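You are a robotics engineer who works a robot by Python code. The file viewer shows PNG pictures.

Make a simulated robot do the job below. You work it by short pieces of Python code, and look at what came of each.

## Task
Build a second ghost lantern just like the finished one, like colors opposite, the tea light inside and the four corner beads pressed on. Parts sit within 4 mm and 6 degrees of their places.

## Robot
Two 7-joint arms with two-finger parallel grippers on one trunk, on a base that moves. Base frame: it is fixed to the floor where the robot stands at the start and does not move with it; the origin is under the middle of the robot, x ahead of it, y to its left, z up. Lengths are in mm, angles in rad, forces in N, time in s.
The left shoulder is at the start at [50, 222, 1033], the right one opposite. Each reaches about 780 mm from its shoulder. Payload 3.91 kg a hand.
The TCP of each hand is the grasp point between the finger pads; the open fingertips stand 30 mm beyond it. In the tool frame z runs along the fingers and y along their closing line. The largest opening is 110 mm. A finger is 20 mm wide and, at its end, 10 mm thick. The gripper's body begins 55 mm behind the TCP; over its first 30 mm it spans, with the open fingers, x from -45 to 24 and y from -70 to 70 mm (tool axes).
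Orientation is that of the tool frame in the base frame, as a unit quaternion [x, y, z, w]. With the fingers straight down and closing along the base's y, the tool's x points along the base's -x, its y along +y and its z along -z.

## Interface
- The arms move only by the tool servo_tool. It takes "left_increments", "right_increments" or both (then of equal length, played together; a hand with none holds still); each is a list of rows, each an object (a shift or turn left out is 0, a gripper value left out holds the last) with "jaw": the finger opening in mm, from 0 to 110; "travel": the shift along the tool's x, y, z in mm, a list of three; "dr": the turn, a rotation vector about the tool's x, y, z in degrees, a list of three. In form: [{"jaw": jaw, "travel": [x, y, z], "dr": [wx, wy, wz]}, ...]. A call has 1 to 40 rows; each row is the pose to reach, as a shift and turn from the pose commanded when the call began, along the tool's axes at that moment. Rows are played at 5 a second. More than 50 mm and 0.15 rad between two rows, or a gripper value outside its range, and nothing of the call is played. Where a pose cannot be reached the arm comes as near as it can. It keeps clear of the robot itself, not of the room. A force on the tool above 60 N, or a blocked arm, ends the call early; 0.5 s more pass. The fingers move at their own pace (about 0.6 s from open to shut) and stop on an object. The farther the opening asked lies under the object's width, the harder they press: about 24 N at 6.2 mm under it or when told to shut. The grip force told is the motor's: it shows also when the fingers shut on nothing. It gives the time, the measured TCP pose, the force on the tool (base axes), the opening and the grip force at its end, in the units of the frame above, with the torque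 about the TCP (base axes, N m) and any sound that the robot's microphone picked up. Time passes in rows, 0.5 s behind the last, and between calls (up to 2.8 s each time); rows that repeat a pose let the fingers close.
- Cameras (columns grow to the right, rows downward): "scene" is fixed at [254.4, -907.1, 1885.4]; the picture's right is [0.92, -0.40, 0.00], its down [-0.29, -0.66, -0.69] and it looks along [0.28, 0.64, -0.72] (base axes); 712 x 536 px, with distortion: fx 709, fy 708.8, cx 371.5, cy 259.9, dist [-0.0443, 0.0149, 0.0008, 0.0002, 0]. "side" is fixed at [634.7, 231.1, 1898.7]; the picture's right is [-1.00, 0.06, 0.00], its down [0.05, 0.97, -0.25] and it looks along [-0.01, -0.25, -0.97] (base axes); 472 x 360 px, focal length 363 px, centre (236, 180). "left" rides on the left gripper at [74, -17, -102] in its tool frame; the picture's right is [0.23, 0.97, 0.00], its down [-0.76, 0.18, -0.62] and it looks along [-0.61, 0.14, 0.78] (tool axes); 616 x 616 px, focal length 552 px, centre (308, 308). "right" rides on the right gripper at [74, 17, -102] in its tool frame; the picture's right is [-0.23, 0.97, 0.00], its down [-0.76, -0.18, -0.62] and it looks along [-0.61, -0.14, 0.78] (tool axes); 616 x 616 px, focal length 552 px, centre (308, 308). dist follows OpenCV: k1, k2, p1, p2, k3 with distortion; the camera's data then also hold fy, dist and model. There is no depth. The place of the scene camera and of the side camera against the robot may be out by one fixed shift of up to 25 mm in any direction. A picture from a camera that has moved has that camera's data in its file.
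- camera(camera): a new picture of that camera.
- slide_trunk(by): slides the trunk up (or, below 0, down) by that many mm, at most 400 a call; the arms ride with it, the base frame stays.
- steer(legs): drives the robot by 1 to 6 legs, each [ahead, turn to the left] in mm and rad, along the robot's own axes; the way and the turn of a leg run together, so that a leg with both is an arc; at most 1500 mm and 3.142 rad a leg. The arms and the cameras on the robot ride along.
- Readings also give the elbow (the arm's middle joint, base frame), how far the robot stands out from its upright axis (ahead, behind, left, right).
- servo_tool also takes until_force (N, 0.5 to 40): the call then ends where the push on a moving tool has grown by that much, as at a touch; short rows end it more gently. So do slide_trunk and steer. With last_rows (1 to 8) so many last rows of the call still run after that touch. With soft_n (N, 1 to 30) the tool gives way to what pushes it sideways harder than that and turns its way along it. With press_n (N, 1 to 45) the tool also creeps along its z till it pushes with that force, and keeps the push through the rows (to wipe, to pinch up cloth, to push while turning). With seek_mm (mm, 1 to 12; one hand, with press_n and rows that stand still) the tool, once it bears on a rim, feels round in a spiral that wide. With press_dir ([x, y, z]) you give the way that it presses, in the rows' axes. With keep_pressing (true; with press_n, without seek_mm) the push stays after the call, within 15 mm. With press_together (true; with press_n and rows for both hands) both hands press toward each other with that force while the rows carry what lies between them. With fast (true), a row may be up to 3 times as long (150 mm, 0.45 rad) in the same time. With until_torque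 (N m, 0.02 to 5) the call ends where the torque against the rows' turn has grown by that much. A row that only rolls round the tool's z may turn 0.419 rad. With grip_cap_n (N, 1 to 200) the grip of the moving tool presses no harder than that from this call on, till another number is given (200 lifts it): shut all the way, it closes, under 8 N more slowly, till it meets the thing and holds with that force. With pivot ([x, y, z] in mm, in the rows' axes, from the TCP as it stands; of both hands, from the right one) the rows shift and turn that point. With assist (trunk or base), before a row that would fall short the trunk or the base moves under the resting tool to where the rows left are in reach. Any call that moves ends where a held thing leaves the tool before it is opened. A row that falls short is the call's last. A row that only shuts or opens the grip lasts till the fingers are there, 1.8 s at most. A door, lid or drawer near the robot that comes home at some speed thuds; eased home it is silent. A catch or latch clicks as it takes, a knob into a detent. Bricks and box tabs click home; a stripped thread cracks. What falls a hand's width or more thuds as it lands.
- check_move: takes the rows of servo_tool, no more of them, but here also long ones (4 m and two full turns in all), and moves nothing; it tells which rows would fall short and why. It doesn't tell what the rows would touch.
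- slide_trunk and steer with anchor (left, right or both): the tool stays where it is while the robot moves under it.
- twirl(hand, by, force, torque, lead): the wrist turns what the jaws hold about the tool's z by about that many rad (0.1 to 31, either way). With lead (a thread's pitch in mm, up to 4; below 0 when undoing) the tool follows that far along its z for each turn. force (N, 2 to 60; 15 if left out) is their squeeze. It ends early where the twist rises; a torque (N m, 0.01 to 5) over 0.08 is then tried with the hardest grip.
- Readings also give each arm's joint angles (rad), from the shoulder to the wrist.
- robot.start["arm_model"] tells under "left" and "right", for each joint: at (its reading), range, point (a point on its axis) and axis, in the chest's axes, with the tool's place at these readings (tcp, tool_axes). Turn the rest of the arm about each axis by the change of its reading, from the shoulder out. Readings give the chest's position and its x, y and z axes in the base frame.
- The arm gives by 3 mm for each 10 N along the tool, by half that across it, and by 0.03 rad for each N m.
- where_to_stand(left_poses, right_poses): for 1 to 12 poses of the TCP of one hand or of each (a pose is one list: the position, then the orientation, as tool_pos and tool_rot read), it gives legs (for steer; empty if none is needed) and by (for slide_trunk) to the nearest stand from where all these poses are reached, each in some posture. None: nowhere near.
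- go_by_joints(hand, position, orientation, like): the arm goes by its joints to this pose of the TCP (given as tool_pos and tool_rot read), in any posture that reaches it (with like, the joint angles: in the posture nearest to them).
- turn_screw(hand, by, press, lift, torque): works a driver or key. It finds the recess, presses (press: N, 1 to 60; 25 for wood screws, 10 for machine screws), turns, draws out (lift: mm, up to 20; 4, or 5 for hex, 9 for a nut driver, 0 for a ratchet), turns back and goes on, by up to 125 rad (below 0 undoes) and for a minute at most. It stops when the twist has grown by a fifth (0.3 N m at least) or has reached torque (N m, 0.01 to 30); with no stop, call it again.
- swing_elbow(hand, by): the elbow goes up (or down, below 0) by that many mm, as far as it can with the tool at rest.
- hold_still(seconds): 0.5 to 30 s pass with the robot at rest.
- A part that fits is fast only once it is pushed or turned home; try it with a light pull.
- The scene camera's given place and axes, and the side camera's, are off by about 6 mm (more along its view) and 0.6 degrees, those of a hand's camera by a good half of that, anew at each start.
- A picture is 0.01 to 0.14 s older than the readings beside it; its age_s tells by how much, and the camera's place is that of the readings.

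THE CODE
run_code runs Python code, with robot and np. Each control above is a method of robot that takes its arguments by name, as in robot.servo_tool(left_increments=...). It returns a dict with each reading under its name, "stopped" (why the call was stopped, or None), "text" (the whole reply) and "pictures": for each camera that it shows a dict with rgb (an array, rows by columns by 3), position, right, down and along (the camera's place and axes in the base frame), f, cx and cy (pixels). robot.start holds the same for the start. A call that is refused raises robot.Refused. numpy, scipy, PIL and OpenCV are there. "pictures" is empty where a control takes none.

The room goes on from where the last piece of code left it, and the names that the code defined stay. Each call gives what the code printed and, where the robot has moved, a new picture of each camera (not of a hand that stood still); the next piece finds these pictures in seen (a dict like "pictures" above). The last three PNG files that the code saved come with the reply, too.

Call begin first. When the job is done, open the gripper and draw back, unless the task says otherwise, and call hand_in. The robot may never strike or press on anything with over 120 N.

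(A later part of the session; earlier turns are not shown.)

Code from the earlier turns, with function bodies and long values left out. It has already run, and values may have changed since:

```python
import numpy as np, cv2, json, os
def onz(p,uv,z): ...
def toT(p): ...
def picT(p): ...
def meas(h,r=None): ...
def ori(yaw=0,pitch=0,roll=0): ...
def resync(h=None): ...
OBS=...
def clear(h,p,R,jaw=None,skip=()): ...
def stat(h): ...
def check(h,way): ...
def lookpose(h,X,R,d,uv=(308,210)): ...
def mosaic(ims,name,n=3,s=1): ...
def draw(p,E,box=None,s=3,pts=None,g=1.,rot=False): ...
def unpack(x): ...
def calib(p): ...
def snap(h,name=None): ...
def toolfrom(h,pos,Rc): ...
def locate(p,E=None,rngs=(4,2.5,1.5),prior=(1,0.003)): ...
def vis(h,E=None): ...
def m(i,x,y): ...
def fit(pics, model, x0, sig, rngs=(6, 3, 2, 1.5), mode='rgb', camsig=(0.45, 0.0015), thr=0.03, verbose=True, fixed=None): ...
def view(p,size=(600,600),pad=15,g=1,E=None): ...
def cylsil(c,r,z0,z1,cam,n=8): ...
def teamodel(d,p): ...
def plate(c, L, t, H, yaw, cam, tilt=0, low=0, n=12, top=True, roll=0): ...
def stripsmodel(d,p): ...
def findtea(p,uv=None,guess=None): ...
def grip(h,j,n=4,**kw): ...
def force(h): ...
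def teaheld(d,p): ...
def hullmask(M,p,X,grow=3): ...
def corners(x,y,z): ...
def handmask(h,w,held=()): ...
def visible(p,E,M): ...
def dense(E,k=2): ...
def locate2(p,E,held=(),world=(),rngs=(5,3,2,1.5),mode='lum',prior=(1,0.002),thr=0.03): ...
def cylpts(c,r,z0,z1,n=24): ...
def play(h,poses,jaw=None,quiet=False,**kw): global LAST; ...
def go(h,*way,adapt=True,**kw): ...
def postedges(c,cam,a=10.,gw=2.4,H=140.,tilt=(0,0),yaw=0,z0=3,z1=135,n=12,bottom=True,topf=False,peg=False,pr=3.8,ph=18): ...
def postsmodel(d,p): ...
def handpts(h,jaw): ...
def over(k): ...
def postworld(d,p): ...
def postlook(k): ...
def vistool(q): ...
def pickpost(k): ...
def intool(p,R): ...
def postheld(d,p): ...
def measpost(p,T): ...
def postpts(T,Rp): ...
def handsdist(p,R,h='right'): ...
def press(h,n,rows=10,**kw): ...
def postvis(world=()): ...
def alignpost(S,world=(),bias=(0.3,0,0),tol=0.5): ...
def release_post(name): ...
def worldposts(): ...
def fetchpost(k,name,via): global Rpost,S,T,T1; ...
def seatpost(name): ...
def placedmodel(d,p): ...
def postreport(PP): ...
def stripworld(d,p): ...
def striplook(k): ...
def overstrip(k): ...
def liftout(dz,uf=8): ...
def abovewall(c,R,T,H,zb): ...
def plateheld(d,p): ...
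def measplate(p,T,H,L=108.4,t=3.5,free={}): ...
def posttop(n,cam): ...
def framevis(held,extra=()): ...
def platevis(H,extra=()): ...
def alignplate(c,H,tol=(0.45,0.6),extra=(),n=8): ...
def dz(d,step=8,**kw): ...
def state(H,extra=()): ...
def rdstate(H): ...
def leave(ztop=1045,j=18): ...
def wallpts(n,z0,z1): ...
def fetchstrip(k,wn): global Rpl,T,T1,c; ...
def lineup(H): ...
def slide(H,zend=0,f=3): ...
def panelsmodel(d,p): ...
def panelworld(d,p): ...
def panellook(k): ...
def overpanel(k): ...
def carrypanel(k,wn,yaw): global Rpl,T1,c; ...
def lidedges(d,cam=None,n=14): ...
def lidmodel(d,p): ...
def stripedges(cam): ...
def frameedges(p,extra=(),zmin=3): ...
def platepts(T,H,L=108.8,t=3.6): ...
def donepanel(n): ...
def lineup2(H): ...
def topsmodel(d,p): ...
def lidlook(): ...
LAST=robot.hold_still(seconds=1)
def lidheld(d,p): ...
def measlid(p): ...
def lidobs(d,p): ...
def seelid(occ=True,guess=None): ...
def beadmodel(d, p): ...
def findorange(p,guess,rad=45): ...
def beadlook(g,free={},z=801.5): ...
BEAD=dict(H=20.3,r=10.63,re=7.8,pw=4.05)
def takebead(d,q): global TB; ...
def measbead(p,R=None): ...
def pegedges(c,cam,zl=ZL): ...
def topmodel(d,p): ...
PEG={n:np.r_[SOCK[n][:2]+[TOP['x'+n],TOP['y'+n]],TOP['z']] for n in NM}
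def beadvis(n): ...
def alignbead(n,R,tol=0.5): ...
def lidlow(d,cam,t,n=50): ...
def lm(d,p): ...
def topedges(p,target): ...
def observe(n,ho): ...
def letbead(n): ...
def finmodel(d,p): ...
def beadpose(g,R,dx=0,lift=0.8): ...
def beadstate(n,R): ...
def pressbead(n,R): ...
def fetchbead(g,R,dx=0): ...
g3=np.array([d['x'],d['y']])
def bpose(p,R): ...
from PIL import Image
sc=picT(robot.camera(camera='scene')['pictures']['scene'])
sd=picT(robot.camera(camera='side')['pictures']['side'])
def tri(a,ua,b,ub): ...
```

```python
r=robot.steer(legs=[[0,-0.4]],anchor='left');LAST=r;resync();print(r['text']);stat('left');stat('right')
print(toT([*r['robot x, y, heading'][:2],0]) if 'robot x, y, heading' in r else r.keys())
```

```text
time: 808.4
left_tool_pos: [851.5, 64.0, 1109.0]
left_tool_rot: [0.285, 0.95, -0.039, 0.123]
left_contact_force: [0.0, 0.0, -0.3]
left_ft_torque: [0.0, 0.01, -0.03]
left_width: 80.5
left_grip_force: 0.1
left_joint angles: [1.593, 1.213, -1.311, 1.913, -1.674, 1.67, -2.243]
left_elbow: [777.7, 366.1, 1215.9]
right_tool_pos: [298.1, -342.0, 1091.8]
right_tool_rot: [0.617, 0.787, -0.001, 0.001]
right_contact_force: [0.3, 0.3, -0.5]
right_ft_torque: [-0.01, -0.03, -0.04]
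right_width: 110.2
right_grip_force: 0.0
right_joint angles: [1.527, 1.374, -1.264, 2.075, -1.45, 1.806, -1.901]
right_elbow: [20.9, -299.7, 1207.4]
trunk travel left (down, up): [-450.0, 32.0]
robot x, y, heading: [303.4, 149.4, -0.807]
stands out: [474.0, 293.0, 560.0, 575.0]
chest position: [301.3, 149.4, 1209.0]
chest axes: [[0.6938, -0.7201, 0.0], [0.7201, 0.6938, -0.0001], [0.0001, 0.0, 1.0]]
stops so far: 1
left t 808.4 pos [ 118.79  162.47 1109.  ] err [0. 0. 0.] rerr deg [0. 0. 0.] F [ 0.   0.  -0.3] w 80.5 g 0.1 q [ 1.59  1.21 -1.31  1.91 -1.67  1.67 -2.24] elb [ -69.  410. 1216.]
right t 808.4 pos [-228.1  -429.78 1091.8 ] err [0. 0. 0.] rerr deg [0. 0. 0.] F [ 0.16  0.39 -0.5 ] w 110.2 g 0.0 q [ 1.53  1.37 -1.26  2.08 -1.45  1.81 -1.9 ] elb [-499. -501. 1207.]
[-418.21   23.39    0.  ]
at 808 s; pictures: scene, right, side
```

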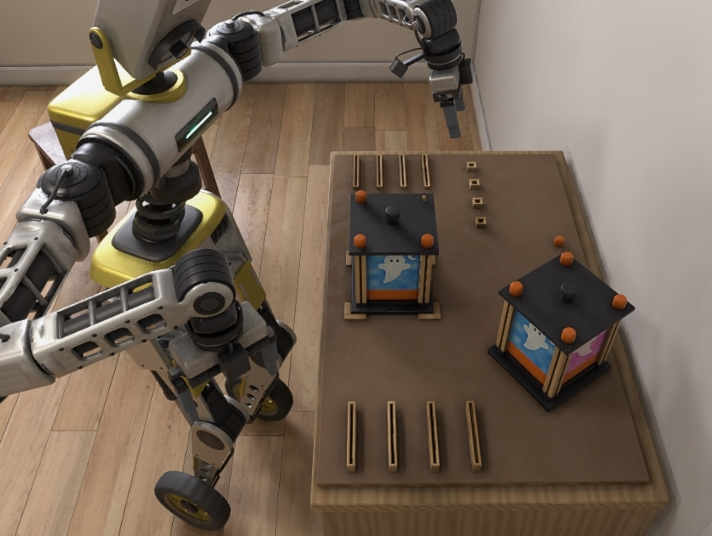

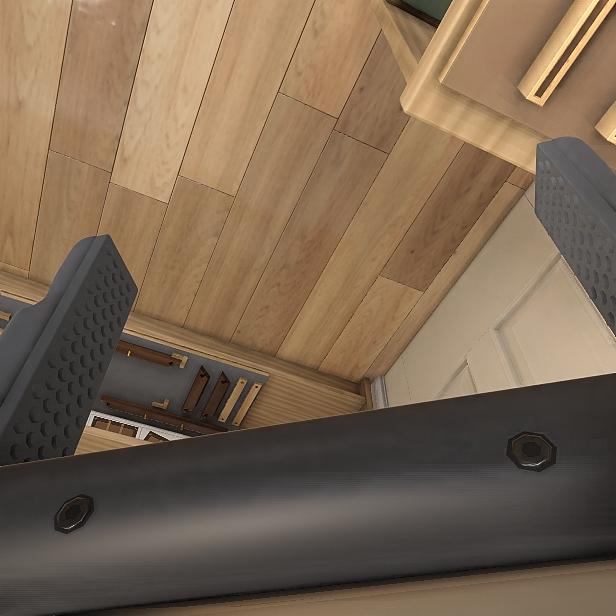

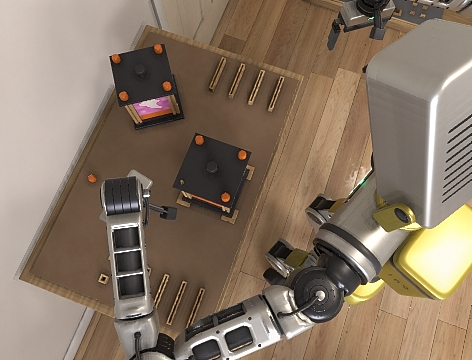

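```python
r=robot.steer(legs=[[0,-0.45]],anchor='left');LAST=r;resync();print(r['stopped'],r['text']);stat('left')
for pitch in (0,10,15,20,25):
    R=ori(0,pitch);print(pitch,check('left',[(beadpose(g3,R)+[0,0,50],R),(beadpose(g3,R),R)])[:400])
```

```text
None time: 812.8
left_tool_pos: [850.6, 60.8, 1109.6]
left_tool_rot: [0.289, 0.949, -0.04, 0.124]
left_contact_force: [0.5, 0.5, 0.3]
left_ft_torque: [-0.01, -0.05, -0.02]
left_width: 80.5
left_grip_force: 0.1
left_joint angles: [1.573, 2.018, -1.237, 2.178, -1.567, 1.667, -2.321]
left_elbow: [756.7, 357.0, 1213.4]
right_tool_pos: [81.5, -288.9, 1090.7]
right_tool_rot: [0.779, 0.627, 0.0, 0.001]
right_contact_force: [-0.4, -0.2, -0.6]
right_ft_torque: [0.01, -0.04, -0.03]
right_width: 110.2
right_grip_force: 0.0
right_joint angles: [1.525, 1.374, -1.248, 2.073, -1.443, 1.817, -1.902]
right_elbow: [-146.4, -129.7, 1208.5]
trunk travel left (down, up): [-447.0, 36.0]
robot x, y, heading: [304.5, 150.3, -1.263]
stands out: [400.0, 293.0, 557.0, 575.0]
chest position: [300.6, 148.8, 1204.9]
chest axes: [[0.3061, -0.952, 0.0001], [0.952, 0.3061, 0.0], [0.0, 0.0001, 1.0]]
stops so far: 1
left t 812.8 pos [ 119.23  159.17 1109.6 ] err [0. 0. 0.] rerr deg [0. 0. 0.] F [0.26 0.66 0.3 ] w 80.5 g 0.1 q [ 1.57  2.02 -1.24  2.18 -1.57  1.67 -2.32] elb [ -84.  394. 1213.]
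0 left hand would fall short: row 1, 2 (row 1: joint 7 at its end (1 is at the shoulder); short by 8.0 mm and 0.0 rad; the last pose is in reach with the trunk moved by -100.0 mm; with assist the robot looks for a place from which the rows are in reach)
10 every row is in reach
15 every row is in reach
20 every row is in reach
25 every row is in reach
at 813 s; pictures: scene, right, left, side
```

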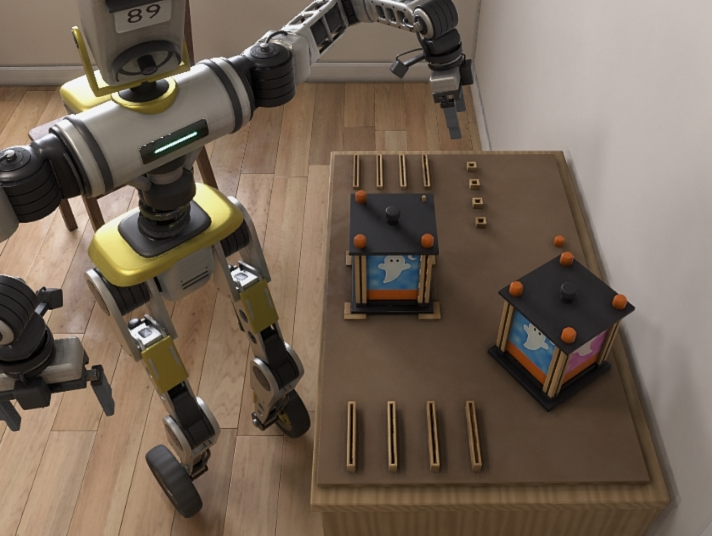

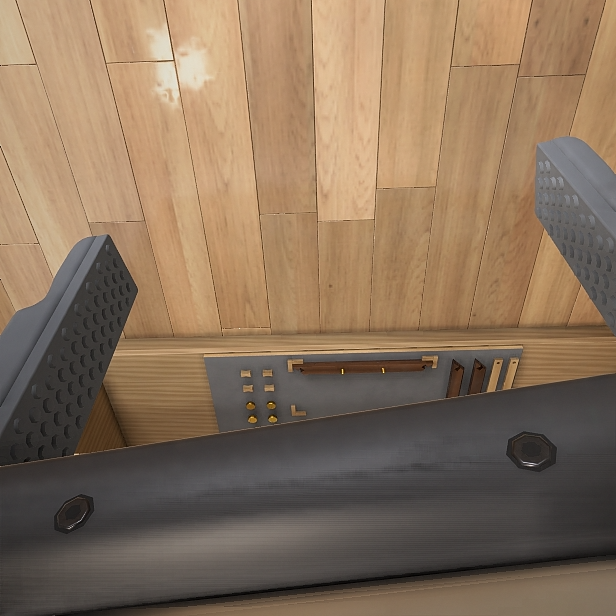

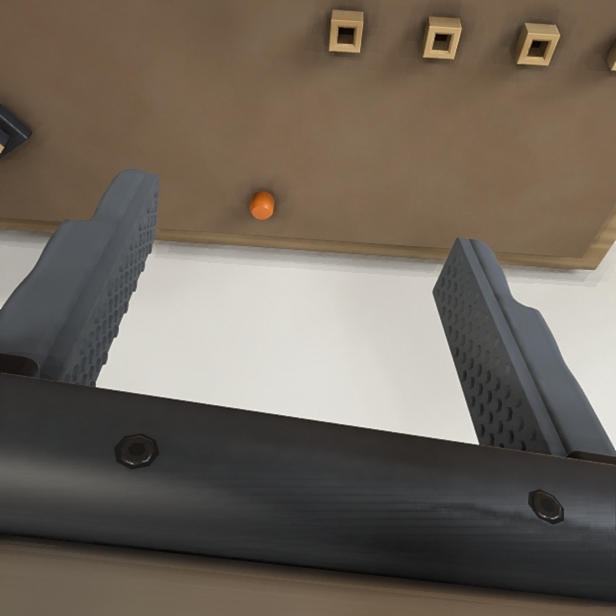

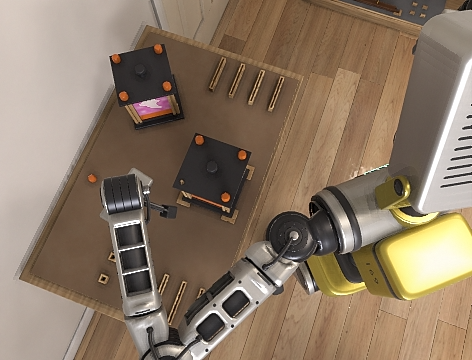

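```python
h='left';RB3=ori(0,12)
OBS.pop('b3',None)
pt=beadpose(g3,RB3,2,1.2);print(pt)
go(h,((250,140,1040),RB3),jaw=38,hold=1,step=25);stat(h)
go(h,(pt+[-10,0,100],RB3),hold=1,step=20);stat(h)
d,q=beadlook(g3);print(d);print(vistool(q)[0],meas(h)[0])
```

```text
[355.38 111.12 835.39]
left t 814.8 pos [ 249.86  141.01 1035.4 ] err [-0.1   0.71 -3.22] rerr deg [-0.    0.22 -0.23] F [ 0.03 -0.32  0.1 ] w 37.5 g 0.0 q [ 1.42  1.67 -1.37  1.62 -1.7   1.47 -2.34] elb [  -3.  335. 1212.]
left t 816.9 pos [344.7  113.16 936.5 ] err [-0.48  1.43  0.77] rerr deg [-0.    0.22 -0.23] F [ 0.35 -0.06  0.2 ] w 37.5 g 0.2 q [ 1.26  1.3  -1.45  1.   -1.66  1.2  -2.57] elb [  55.  244. 1177.]
x=359.41(0.54) y=110.61(0.49) z=801.66(0.36) | 0.23/1.00
{'H': 20.3, 'r': 10.63, 're': 7.8, 'pw': 4.05, 'x': np.float64(359.40984068611255), 'y': np.float64(110.60849674534144), 'z': np.float64(801.664063857946)}
[344.56 112.57 936.13] [344.7  113.16 936.5 ]
at 817 s; pictures: scene, left, side
```

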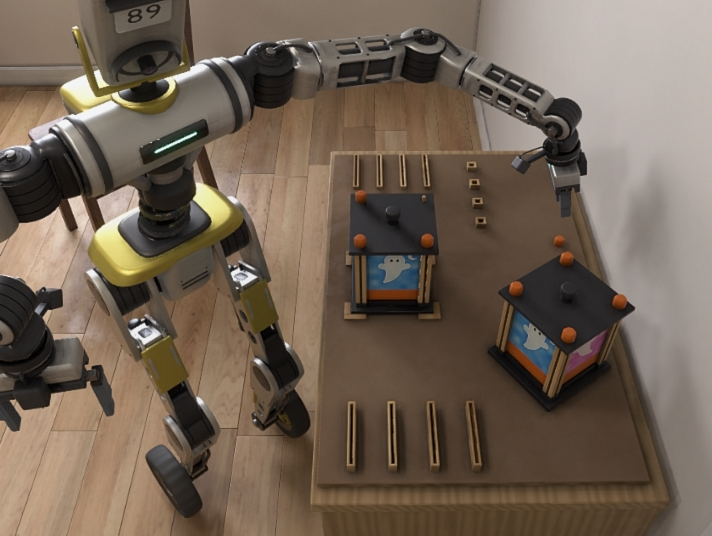

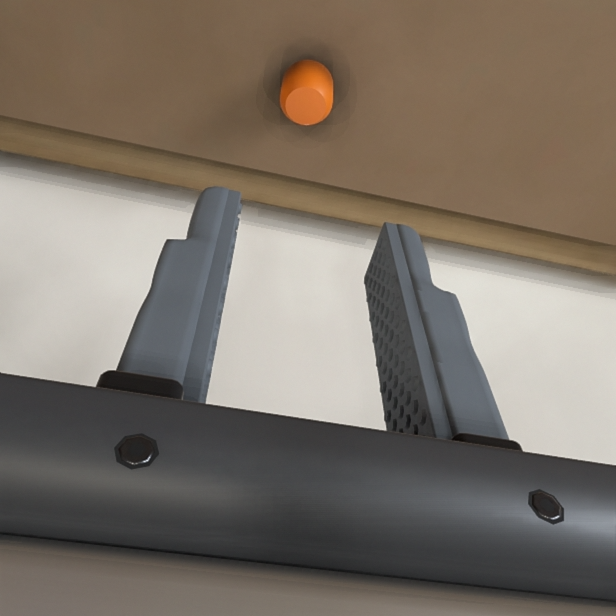

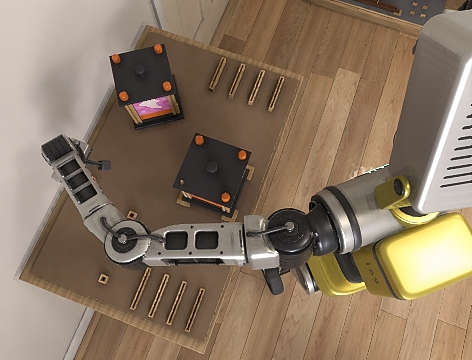

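```python
g3=np.array([d['x'],d['y']])
def beadpose(g,R,dx=0,lift=0.8):return np.r_[g,801.5+lift+1.2]-R@[dx,0,33.0]
fetchbead(g3,RB3,2);stat(h);print(TB)
p=snap(h);TB1,db,ob=measbead(p,RB3);print(TB1,db)
Image.fromarray(p['rgb'][100:400,150:450]).resize((900,900),Image.LANCZOS).save('a.png')
```

```text
x=359.05(0.51) y=110.10(0.46) z=801.34(0.34) | 0.28/1.00
[  0.07  -1.86 -42.62]
left t 820.6 pos [355.14 107.65 836.7 ] err [ 0.69 -1.39  1.12] rerr deg [-0.16  0.24  0.15] F [-0.39  0.16 -1.2 ] w 37.5 g 0.1 q [ 1.12  1.09 -1.56  0.67 -1.48  0.97 -2.69] elb [  64.  192. 1133.]
x=359.18(0.53) y=110.93(0.45) z=801.38(0.33) | 0.42/0.92
[-0.36  2.97 -1.25]
x=358.85(0.53) y=110.21(0.45) z=801.57(0.33) | 0.40/0.92
[-0.68 -0.46 -0.49]
grip 20.1 24.2 F [-0.1   0.01  0.04]
left t 824.3 pos [353.49 111.72 869.1 ] err [-0.71  0.61 -0.6 ] rerr deg [-0.03  0.15  0.17] F [-0.46 -0.2  -0.1 ] w 20.1 g 24.1 q [ 1.19  1.18 -1.56  0.81 -1.54  1.03 -2.63] elb [  61.  216. 1150.]
[ 2.98 -0.43 34.75]
x=4.63(0.26) y=-0.05(0.16) z=-34.62(0.25) tx=0.57(0.47) ty=-0.64(0.40) | 0.40/0.94
[ 2.67 -0.05 34.83] {'H': 20.3, 'r': 10.63, 're': 7.8, 'pw': 4.05, 'x': np.float64(4.632876476495097), 'y': np.float64(-0.04540118152245907), 'z': np.float64(-34.62363049867783), 'tx': np.float64(0.5726534615544743), 'ty': np.float64(-0.6367570929183881)}
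at 824 s; pictures: scene, left, side, a.png
```

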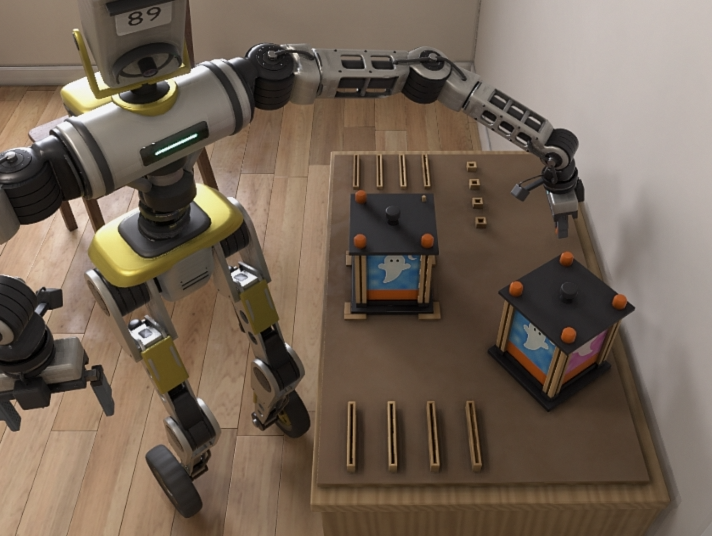

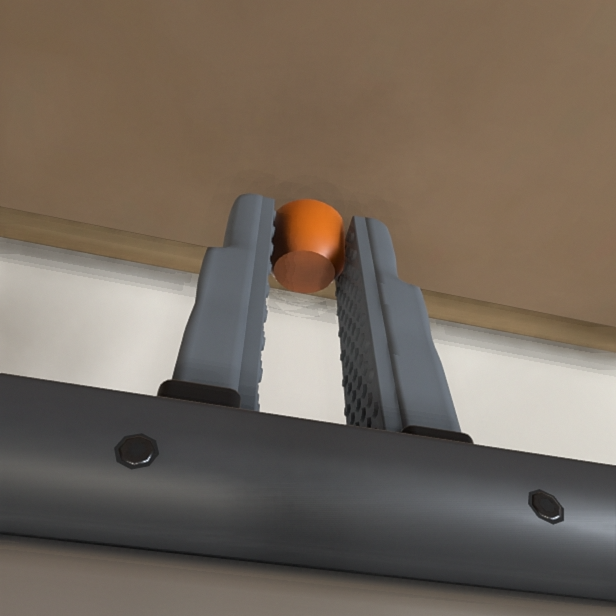

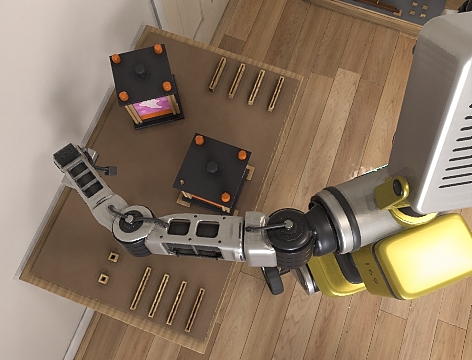

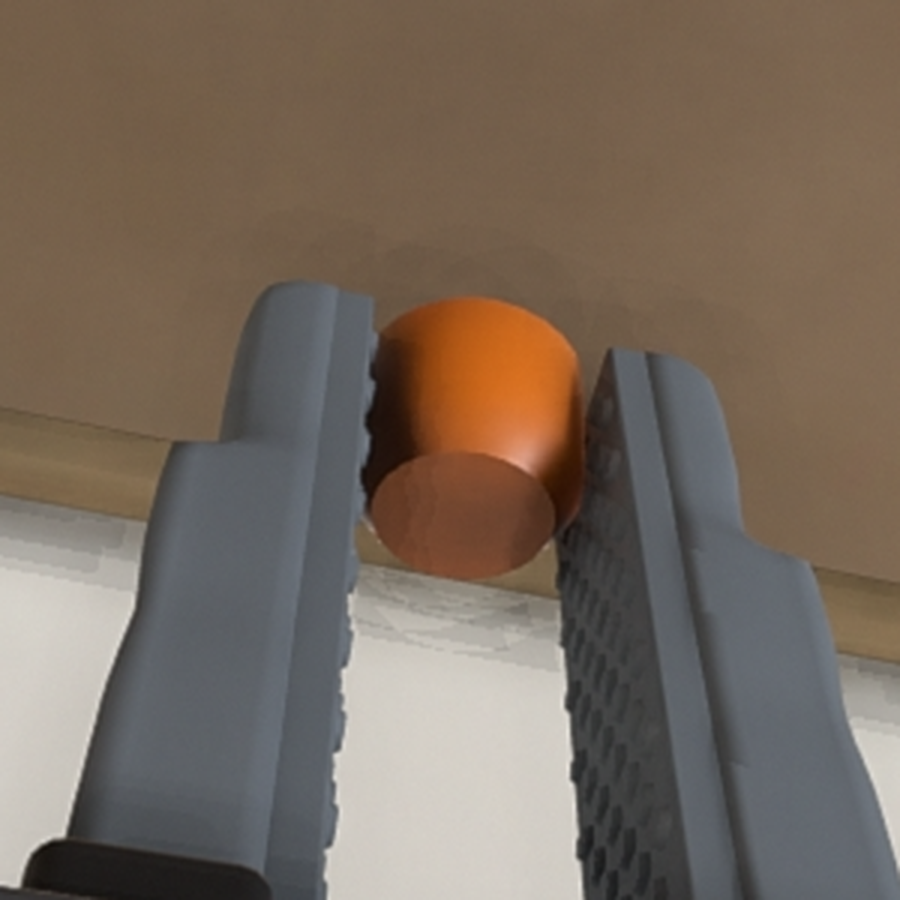

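```python
go(h,((335,120,960),RB3),((250,130,1080),RB3),((150,130,1085),RB3),step=25,hold=1);stat(h)
r=robot.steer(legs=[[0,0.6]],anchor='left');LAST=r;resync();print(r['stopped'],r['robot x, y, heading']);stat(h);stat('right')
pt=PEG['FL']-RB3@TB1
print(check(h,[(pt+[0,0,60],RB3),(pt,RB3)]),clear(h,pt+[0,0,22],RB3),clear(h,pt,RB3,skip=('newlid','pegFL','postFL','wallF','wallL')))
p=snap(h);TB1,db,ob=measbead(p,RB3);print(TB1)
```

```text
left t 828.3 pos [ 149.92  130.28 1086.1 ] err [-0.06  0.19  0.77] rerr deg [-0.02  0.12  0.13] F [ 0.16  0.39 -0.1 ] w 20.1 g 24.1 q [ 1.51  1.84 -1.28  2.05 -1.63  1.67 -2.09] elb [ -39.  369. 1212.]
None [300.3, 148.5, -0.663]
left t 833.9 pos [ 149.58  127.52 1085.3 ] err [0. 0. 0.] rerr deg [0. 0. 0.] F [-0.96  0.46  0.  ] w 20.1 g 24.4 q [ 1.51  0.78 -1.28  1.57 -1.8   1.72 -2.14] elb [ -50.  357. 1199.]
right t 833.9 pos [-166.94 -397.36 1089.9 ] err [0. 0. 0.] rerr deg [0. 0. 0.] F [ 0.48  0.64 -0.2 ] w 110.2 g 0.0 q [ 1.51  1.37 -1.24  2.07 -1.45  1.82 -1.9 ] elb [-425. -503. 1208.]
every row is in reach (12.4, 'pegFL') (42.5, 'knob')
x=4.37(0.25) y=0.01(0.13) z=-34.68(0.23) tx=0.65(0.39) ty=0.01(0.37) | 0.16/0.85
[ 2.94  0.01 34.83]
at 834 s; pictures: scene, right, left, side
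```

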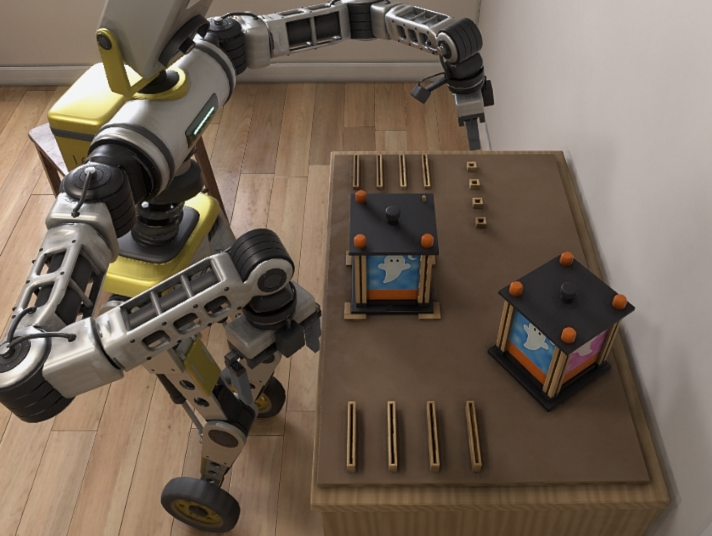

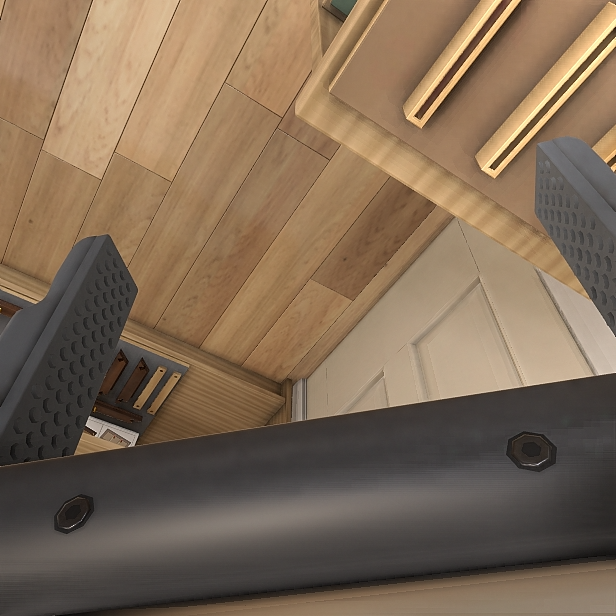

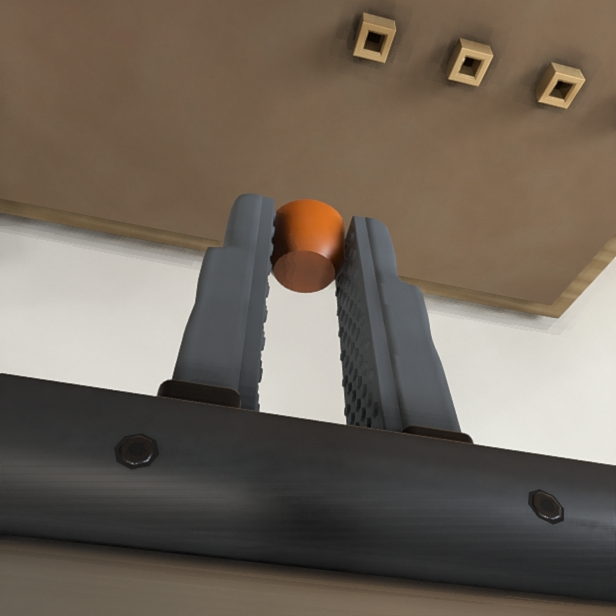

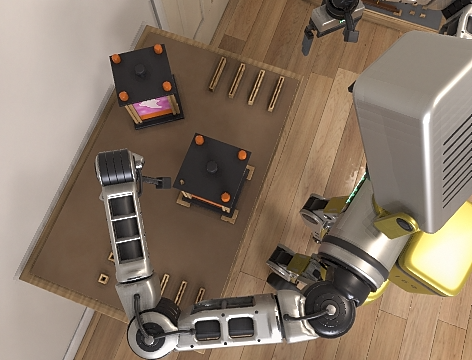

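```python
q=alignbead('FL',RB3,0.56);stat(h)
```

```text
[-1.21 -1.56 -6.62] 0.07285260358770997 74
  e [  1.2    0.68 -14.97] res 0.02 n 47 [ 0.32 -0.68  0.6 ]
  e [  1.02   0.18 -14.98] res 0.03 n 44 [0.15 0.45 0.33]
  e [  0.96  -0.02 -14.76] res 0.03 n 44 [0.28 0.27 0.48]
  e [ -0.57   0.74 -14.85] res 0.03 n 47 [-0.09 -0.29 -0.11]
  e [ -0.98  -0.25 -14.61] res 0.03 n 46 [-0.01 -0.09  0.02]
  e [  1.    -0.21 -14.33] res 0.03 n 41 [ 0.49 -0.16  0.34]
  e [  0.53  -0.33 -14.39] res 0.03 n 43 [0.22 0.27 0.39]
left t 840.1 pos [  55.92   57.4  1023.7 ] err [-0.13  0.41 -1.29] rerr deg [ 0.01 -0.06  0.14] F [-0.16 -0.39  0.1 ] w 20.1 g 24.1 q [ 1.39  0.7  -1.34  1.91 -1.87  1.69 -1.73] elb [ -42.  336. 1167.]
at 840 s; pictures: scene, left, side, a.png
```

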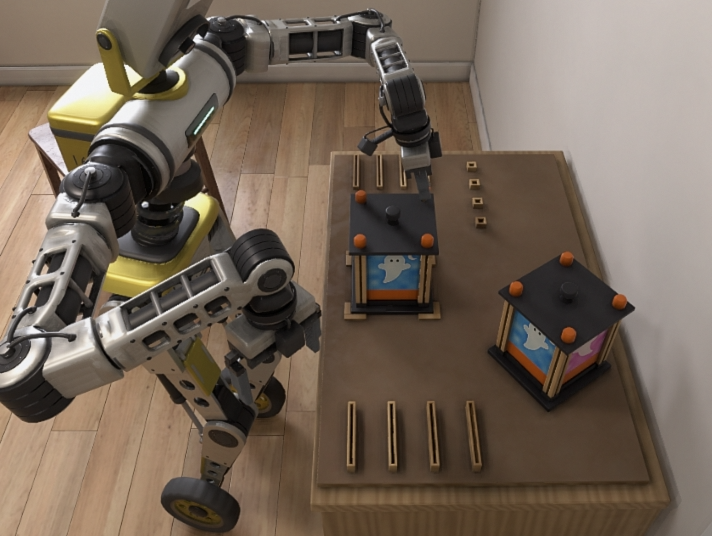

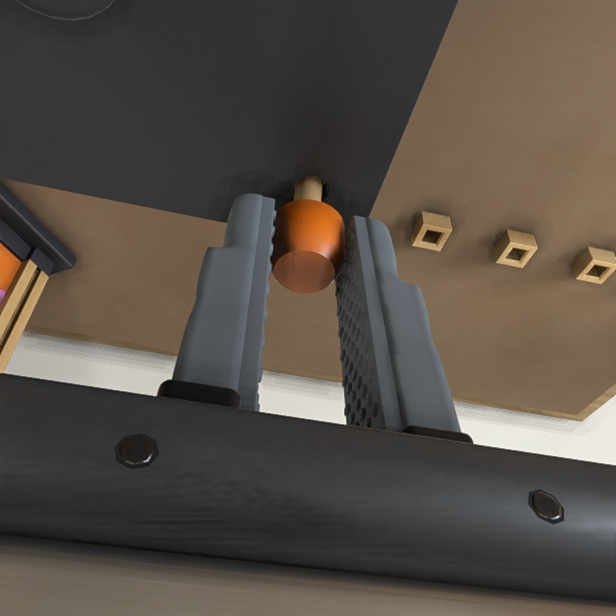

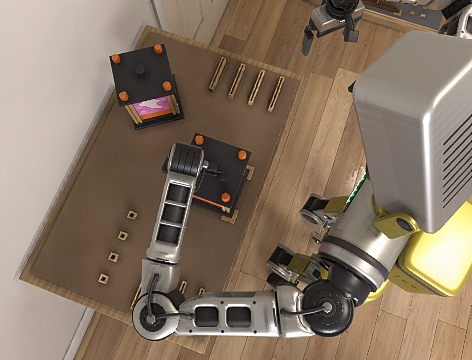

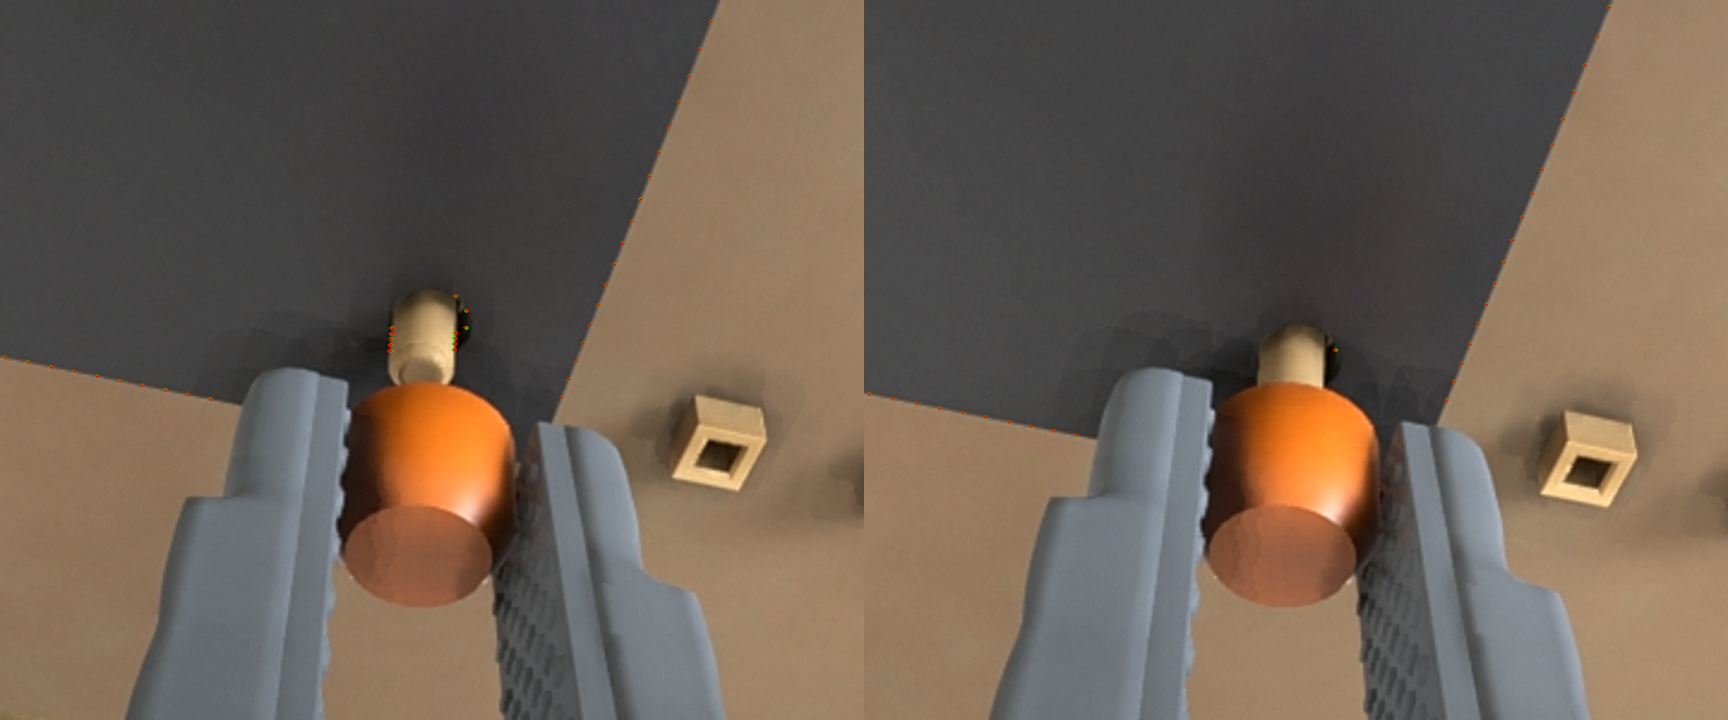

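```python
r=press(h,4,14);z=beadstate('FL',RB3);stat(h)
```

```text
!! None | ['heard: snap']
x=4.42(0.24) y=0.12(0.15) z=-34.61(0.23) tx=0.92(0.44) ty=-0.15(0.37) | 0.34/1.00
t 843.1 bottom [-0.61  0.28  0.34] rd -0.60 F [-0.21 -0.24  1.53] [ 0.35 -1.81  5.2 ]
left t 843.1 pos [  54.98   57.54 1009.  ] err [0. 0. 0.] rerr deg [-0.12  0.03  0.12] F [ 0.35 -1.81  5.2 ] w 20.1 g 23.9 q [ 1.37  0.71 -1.36  1.91 -1.9   1.66 -1.73] elb [ -43.  340. 1162.]
at 843 s; pictures: scene, left, side
```

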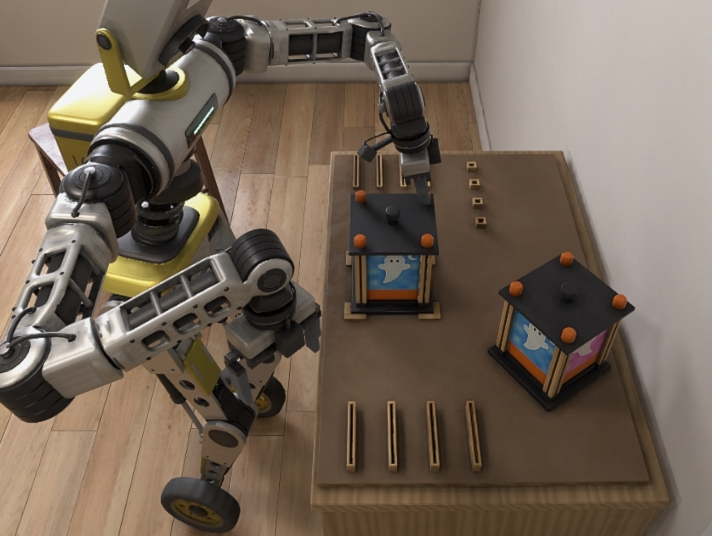

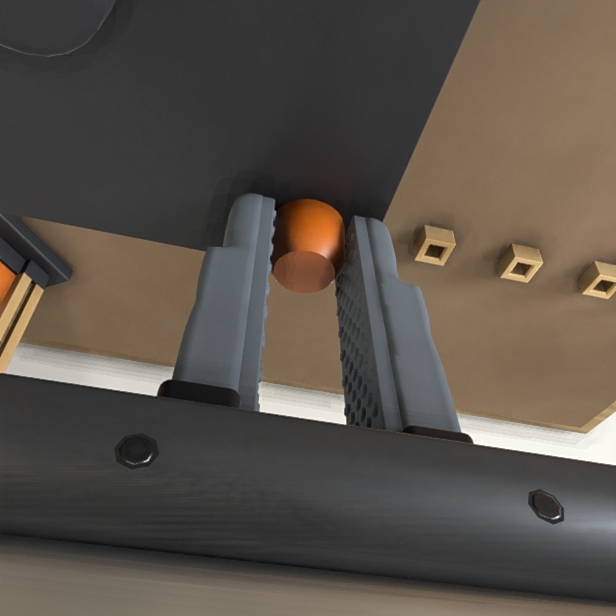

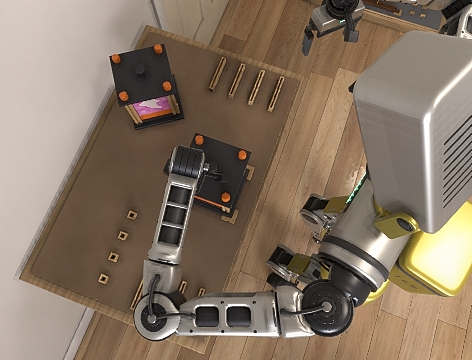

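```python
press(h,15,8);z=beadstate('FL',RB3);press(h,1.5,10);letbead('FL');stat(h)
```

```text
x=4.61(0.24) y=0.16(0.17) z=-34.58(0.23) tx=0.94(0.48) ty=0.73(0.36) | 0.27/1.00
t 844.9 bottom [-0.1  -0.05 -0.07] rd -0.11 F [-0.6   0.15 13.26] [ 0.27 -0.87 14.1 ]
grip 36.0 0.0 F [-0.17 -0.07  0.42]
left t 849.6 pos [  54.97   58.84 1059.6 ] err [-0.46  0.72  0.07] rerr deg [-0.07 -0.06  0.01] F [0.72 0.09 0.5 ] w 36.0 g 0.1 q [ 1.46  0.7  -1.3   1.9  -1.8   1.75 -1.74] elb [ -42.  338. 1186.]
at 850 s; pictures: scene, left, side
```

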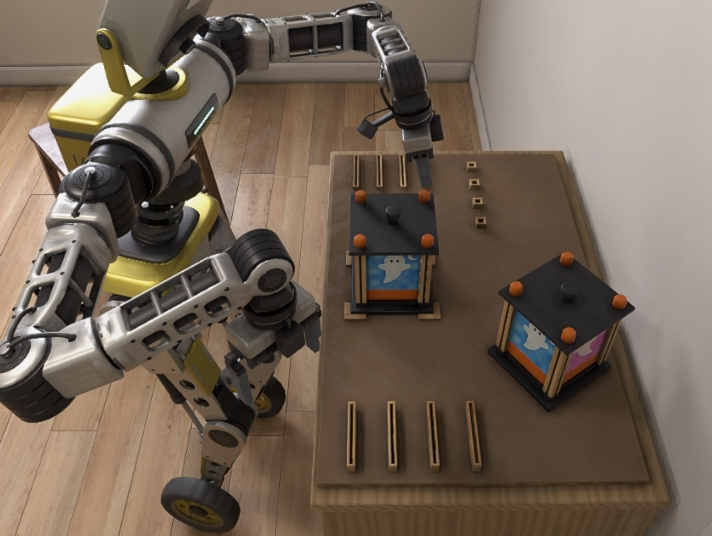

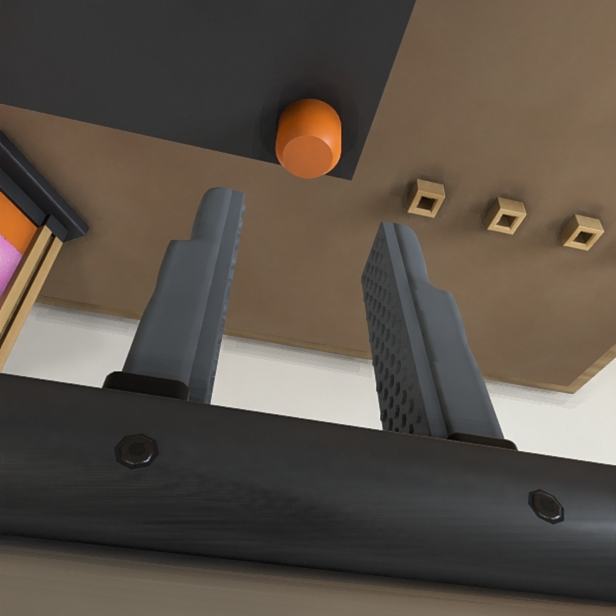

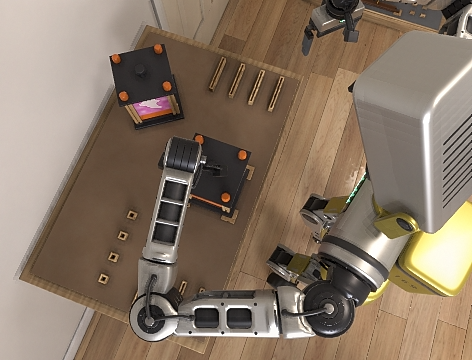

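```python
R=ori(-55,15);pp=lookpose(h,(0,0,905),R,430,(308,170));print(pp[0],clear(h,*pp,110))
go(h,((40,150,1100),ori(-15,12)),jaw=110,step=25)
go(h,((pp[0][0],pp[0][1],max(pp[0][2],1080)),R),pp,hold=2,step=25,margin=40);stat(h)
p=snap(h);Image.fromarray(p['rgb'][0:420,60:560]).resize((1250,1050),Image.LANCZOS).save('a.png')
s=robot.camera(camera='scene')['pictures']['scene']['rgb'];Image.fromarray(s[170:420,320:660]).resize((1360,1000),Image.LANCZOS).save('b.png')
```

```text
[-117.19  126.94 1158.62] (156.2, 'beadNL')
left t 853.3 pos [-115.63  125.85 1156.6 ] err [ 1.09 -0.76 -1.41] rerr deg [ 0.21 -0.16 -0.16] F [ 0.45 -0.02  0.2 ] w 109.6 g 0.1 q [ 1.61  1.06 -0.95  2.5  -1.2   1.76 -2.35] elb [ -97.  428. 1228.]
at 853 s; pictures: scene, left, side, a.png, b.png
```

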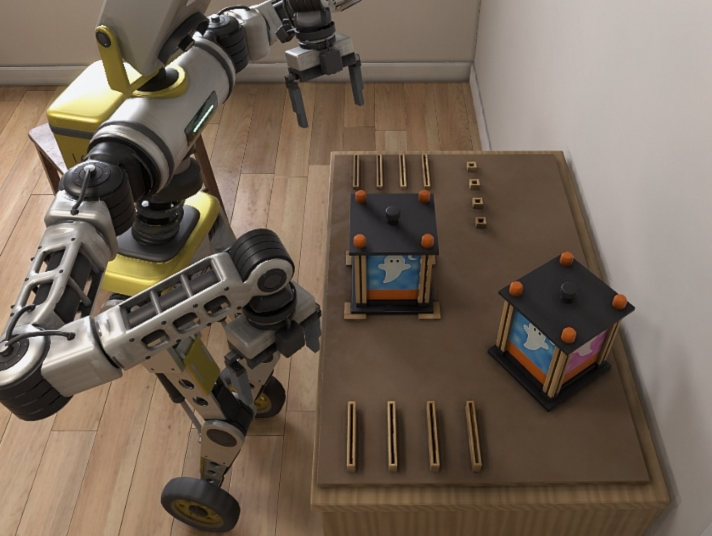

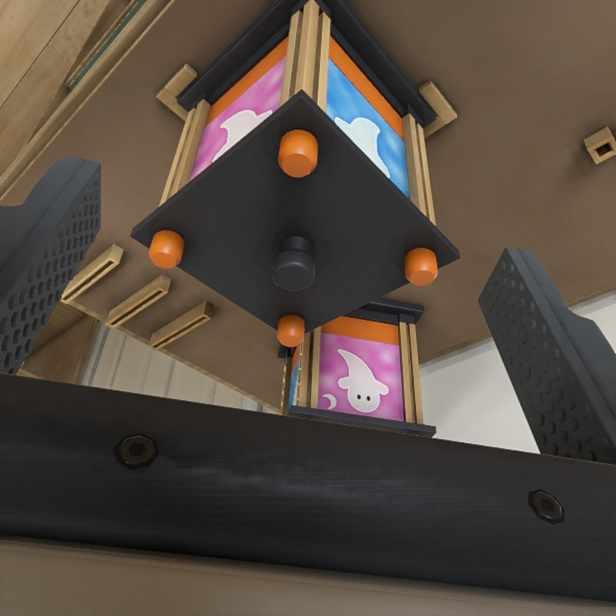

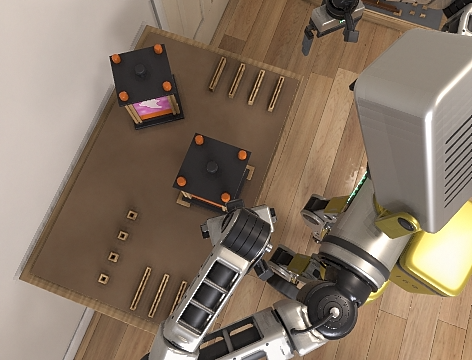

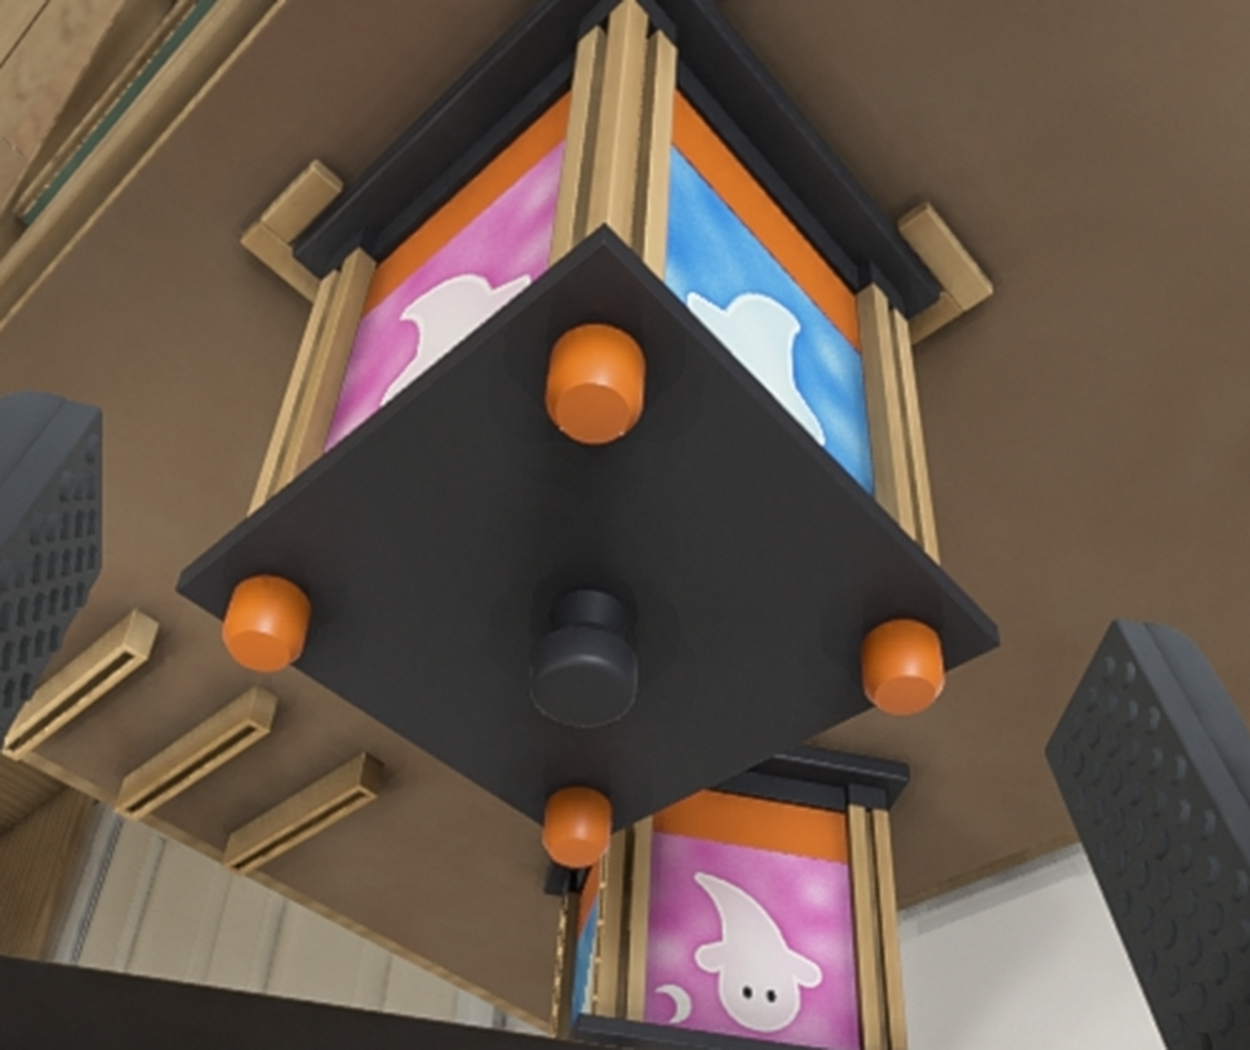

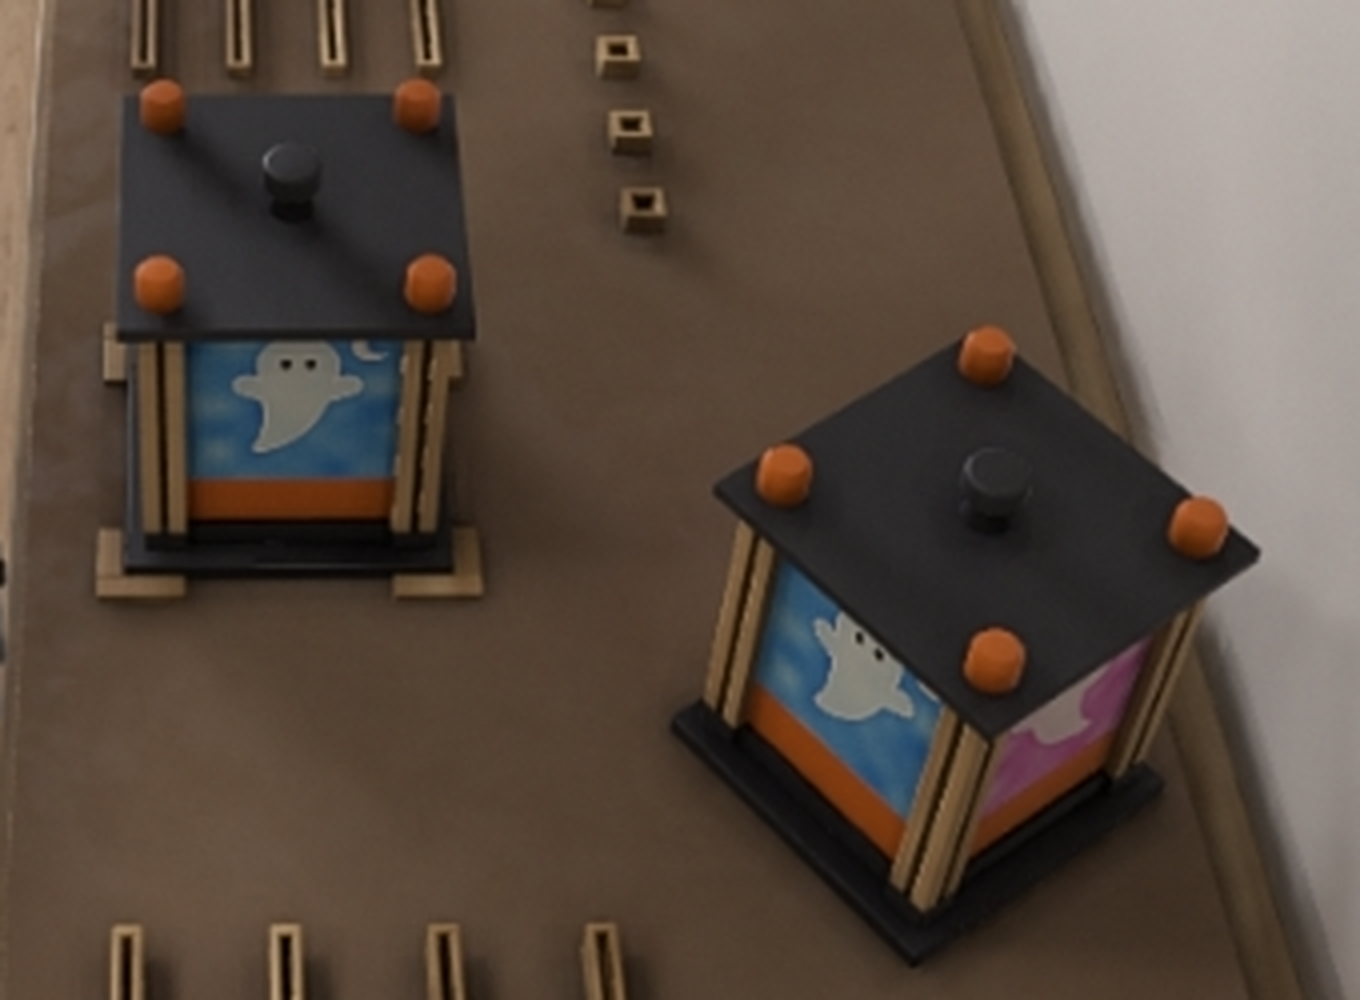

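```python
for n in PEG:
    pp_=dict(p);pp_.pop('sil',None)
    d,o=fit([pp_],beadmodel,dict(BEAD,x=PEG[n][0],y=PEG[n][1],z=PEG[n][2]),dict(x=2,y=2,z=2),rngs=(6,4,2,1.5))
    print(n,np.array([d['x'],d['y'],d['z']])-PEG[n])
mosaic([draw(p,np.array([np.r_[PEG[n]+[7.8*np.cos(a),7.8*np.sin(a),20.3],-np.sin(a),np.cos(a),0] for n in PEG for a in np.linspace(0,6.28,14)]),(110,70,480,370),3.5)],'a.png',1)
go(h,((-70,320,1130),ori(-20,5)),hold=2,step=25,margin=40);stat(h)
r=robot.hold_still(seconds=2);LAST=r;print(r['text'])
```

```text
x=58.82(1.08) y=-62.68(1.13) z=975.71(1.09) | 0.24/0.90
FR [-0.68  0.72  0.72]
x=58.82(1.04) y=58.08(0.75) z=976.17(1.04) | 0.12/0.98
FL [-0.74  1.27  1.18]
x=-61.70(0.73) y=-62.33(1.09) z=976.05(1.06) | 0.18/0.98
NR [-0.78  1.08  1.06]
x=-61.92(0.68) y=58.58(0.71) z=977.76(1.00) | 0.16/0.98
NL [-1.26  1.54  2.77]
left t 855.8 pos [ -69.38  321.57 1131.1 ] err [0.43 1.1  0.77] rerr deg [-0.08 -0.05 -0.08] F [-0.97 -0.53  0.2 ] w 109.6 g 0.1 q [ 1.39  1.77 -0.96  2.3  -1.29  1.78 -2.65] elb [-281.  518. 1227.]
time: 857.8
left_tool_pos: [742.0, 284.6, 1131.1]
left_tool_rot: [0.37, 0.928, -0.017, 0.042]
left_contact_force: [-0.1, 0.7, -0.4]
left_mean force: [0.04, -0.02, -0.04]
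left_ft_torque: [-0.01, 0.0, 0.0]
left_width: 109.6
left_grip_force: 0.1
left_joint angles: [1.393, 1.766, -0.962, 2.304, -1.286, 1.785, -2.653]
left_elbow: [629.1, 549.3, 1230.8]
right_tool_pos: [365.4, -337.1, 1089.7]
right_tool_rot: [0.558, 0.83, -0.001, 0.001]
right_contact_force: [0.1, 0.2, -0.4]
right_mean force: [0.04, 0.02, 0.07]
right_ft_torque: [-0.02, -0.02, -0.04]
right_width: 110.2
right_grip_force: 0.0
right_joint angles: [1.506, 1.374, -1.246, 2.077, -1.456, 1.806, -1.904]
right_elbow: [88.6, -329.9, 1211.8]
trunk travel left (down, up): [-452.0, 30.0]
robot x, y, heading: [300.3, 148.5, -0.663]
stands out: [400.0, 293.0, 583.0, 575.0]
chest position: [300.3, 149.5, 1210.5]
chest axes: [[0.7885, -0.615, 0.0], [0.615, 0.7885, 0.0], [0.0, 0.0, 1.0]]
stops so far: 1
at 858 s; pictures: scene, left, side, a.png
```

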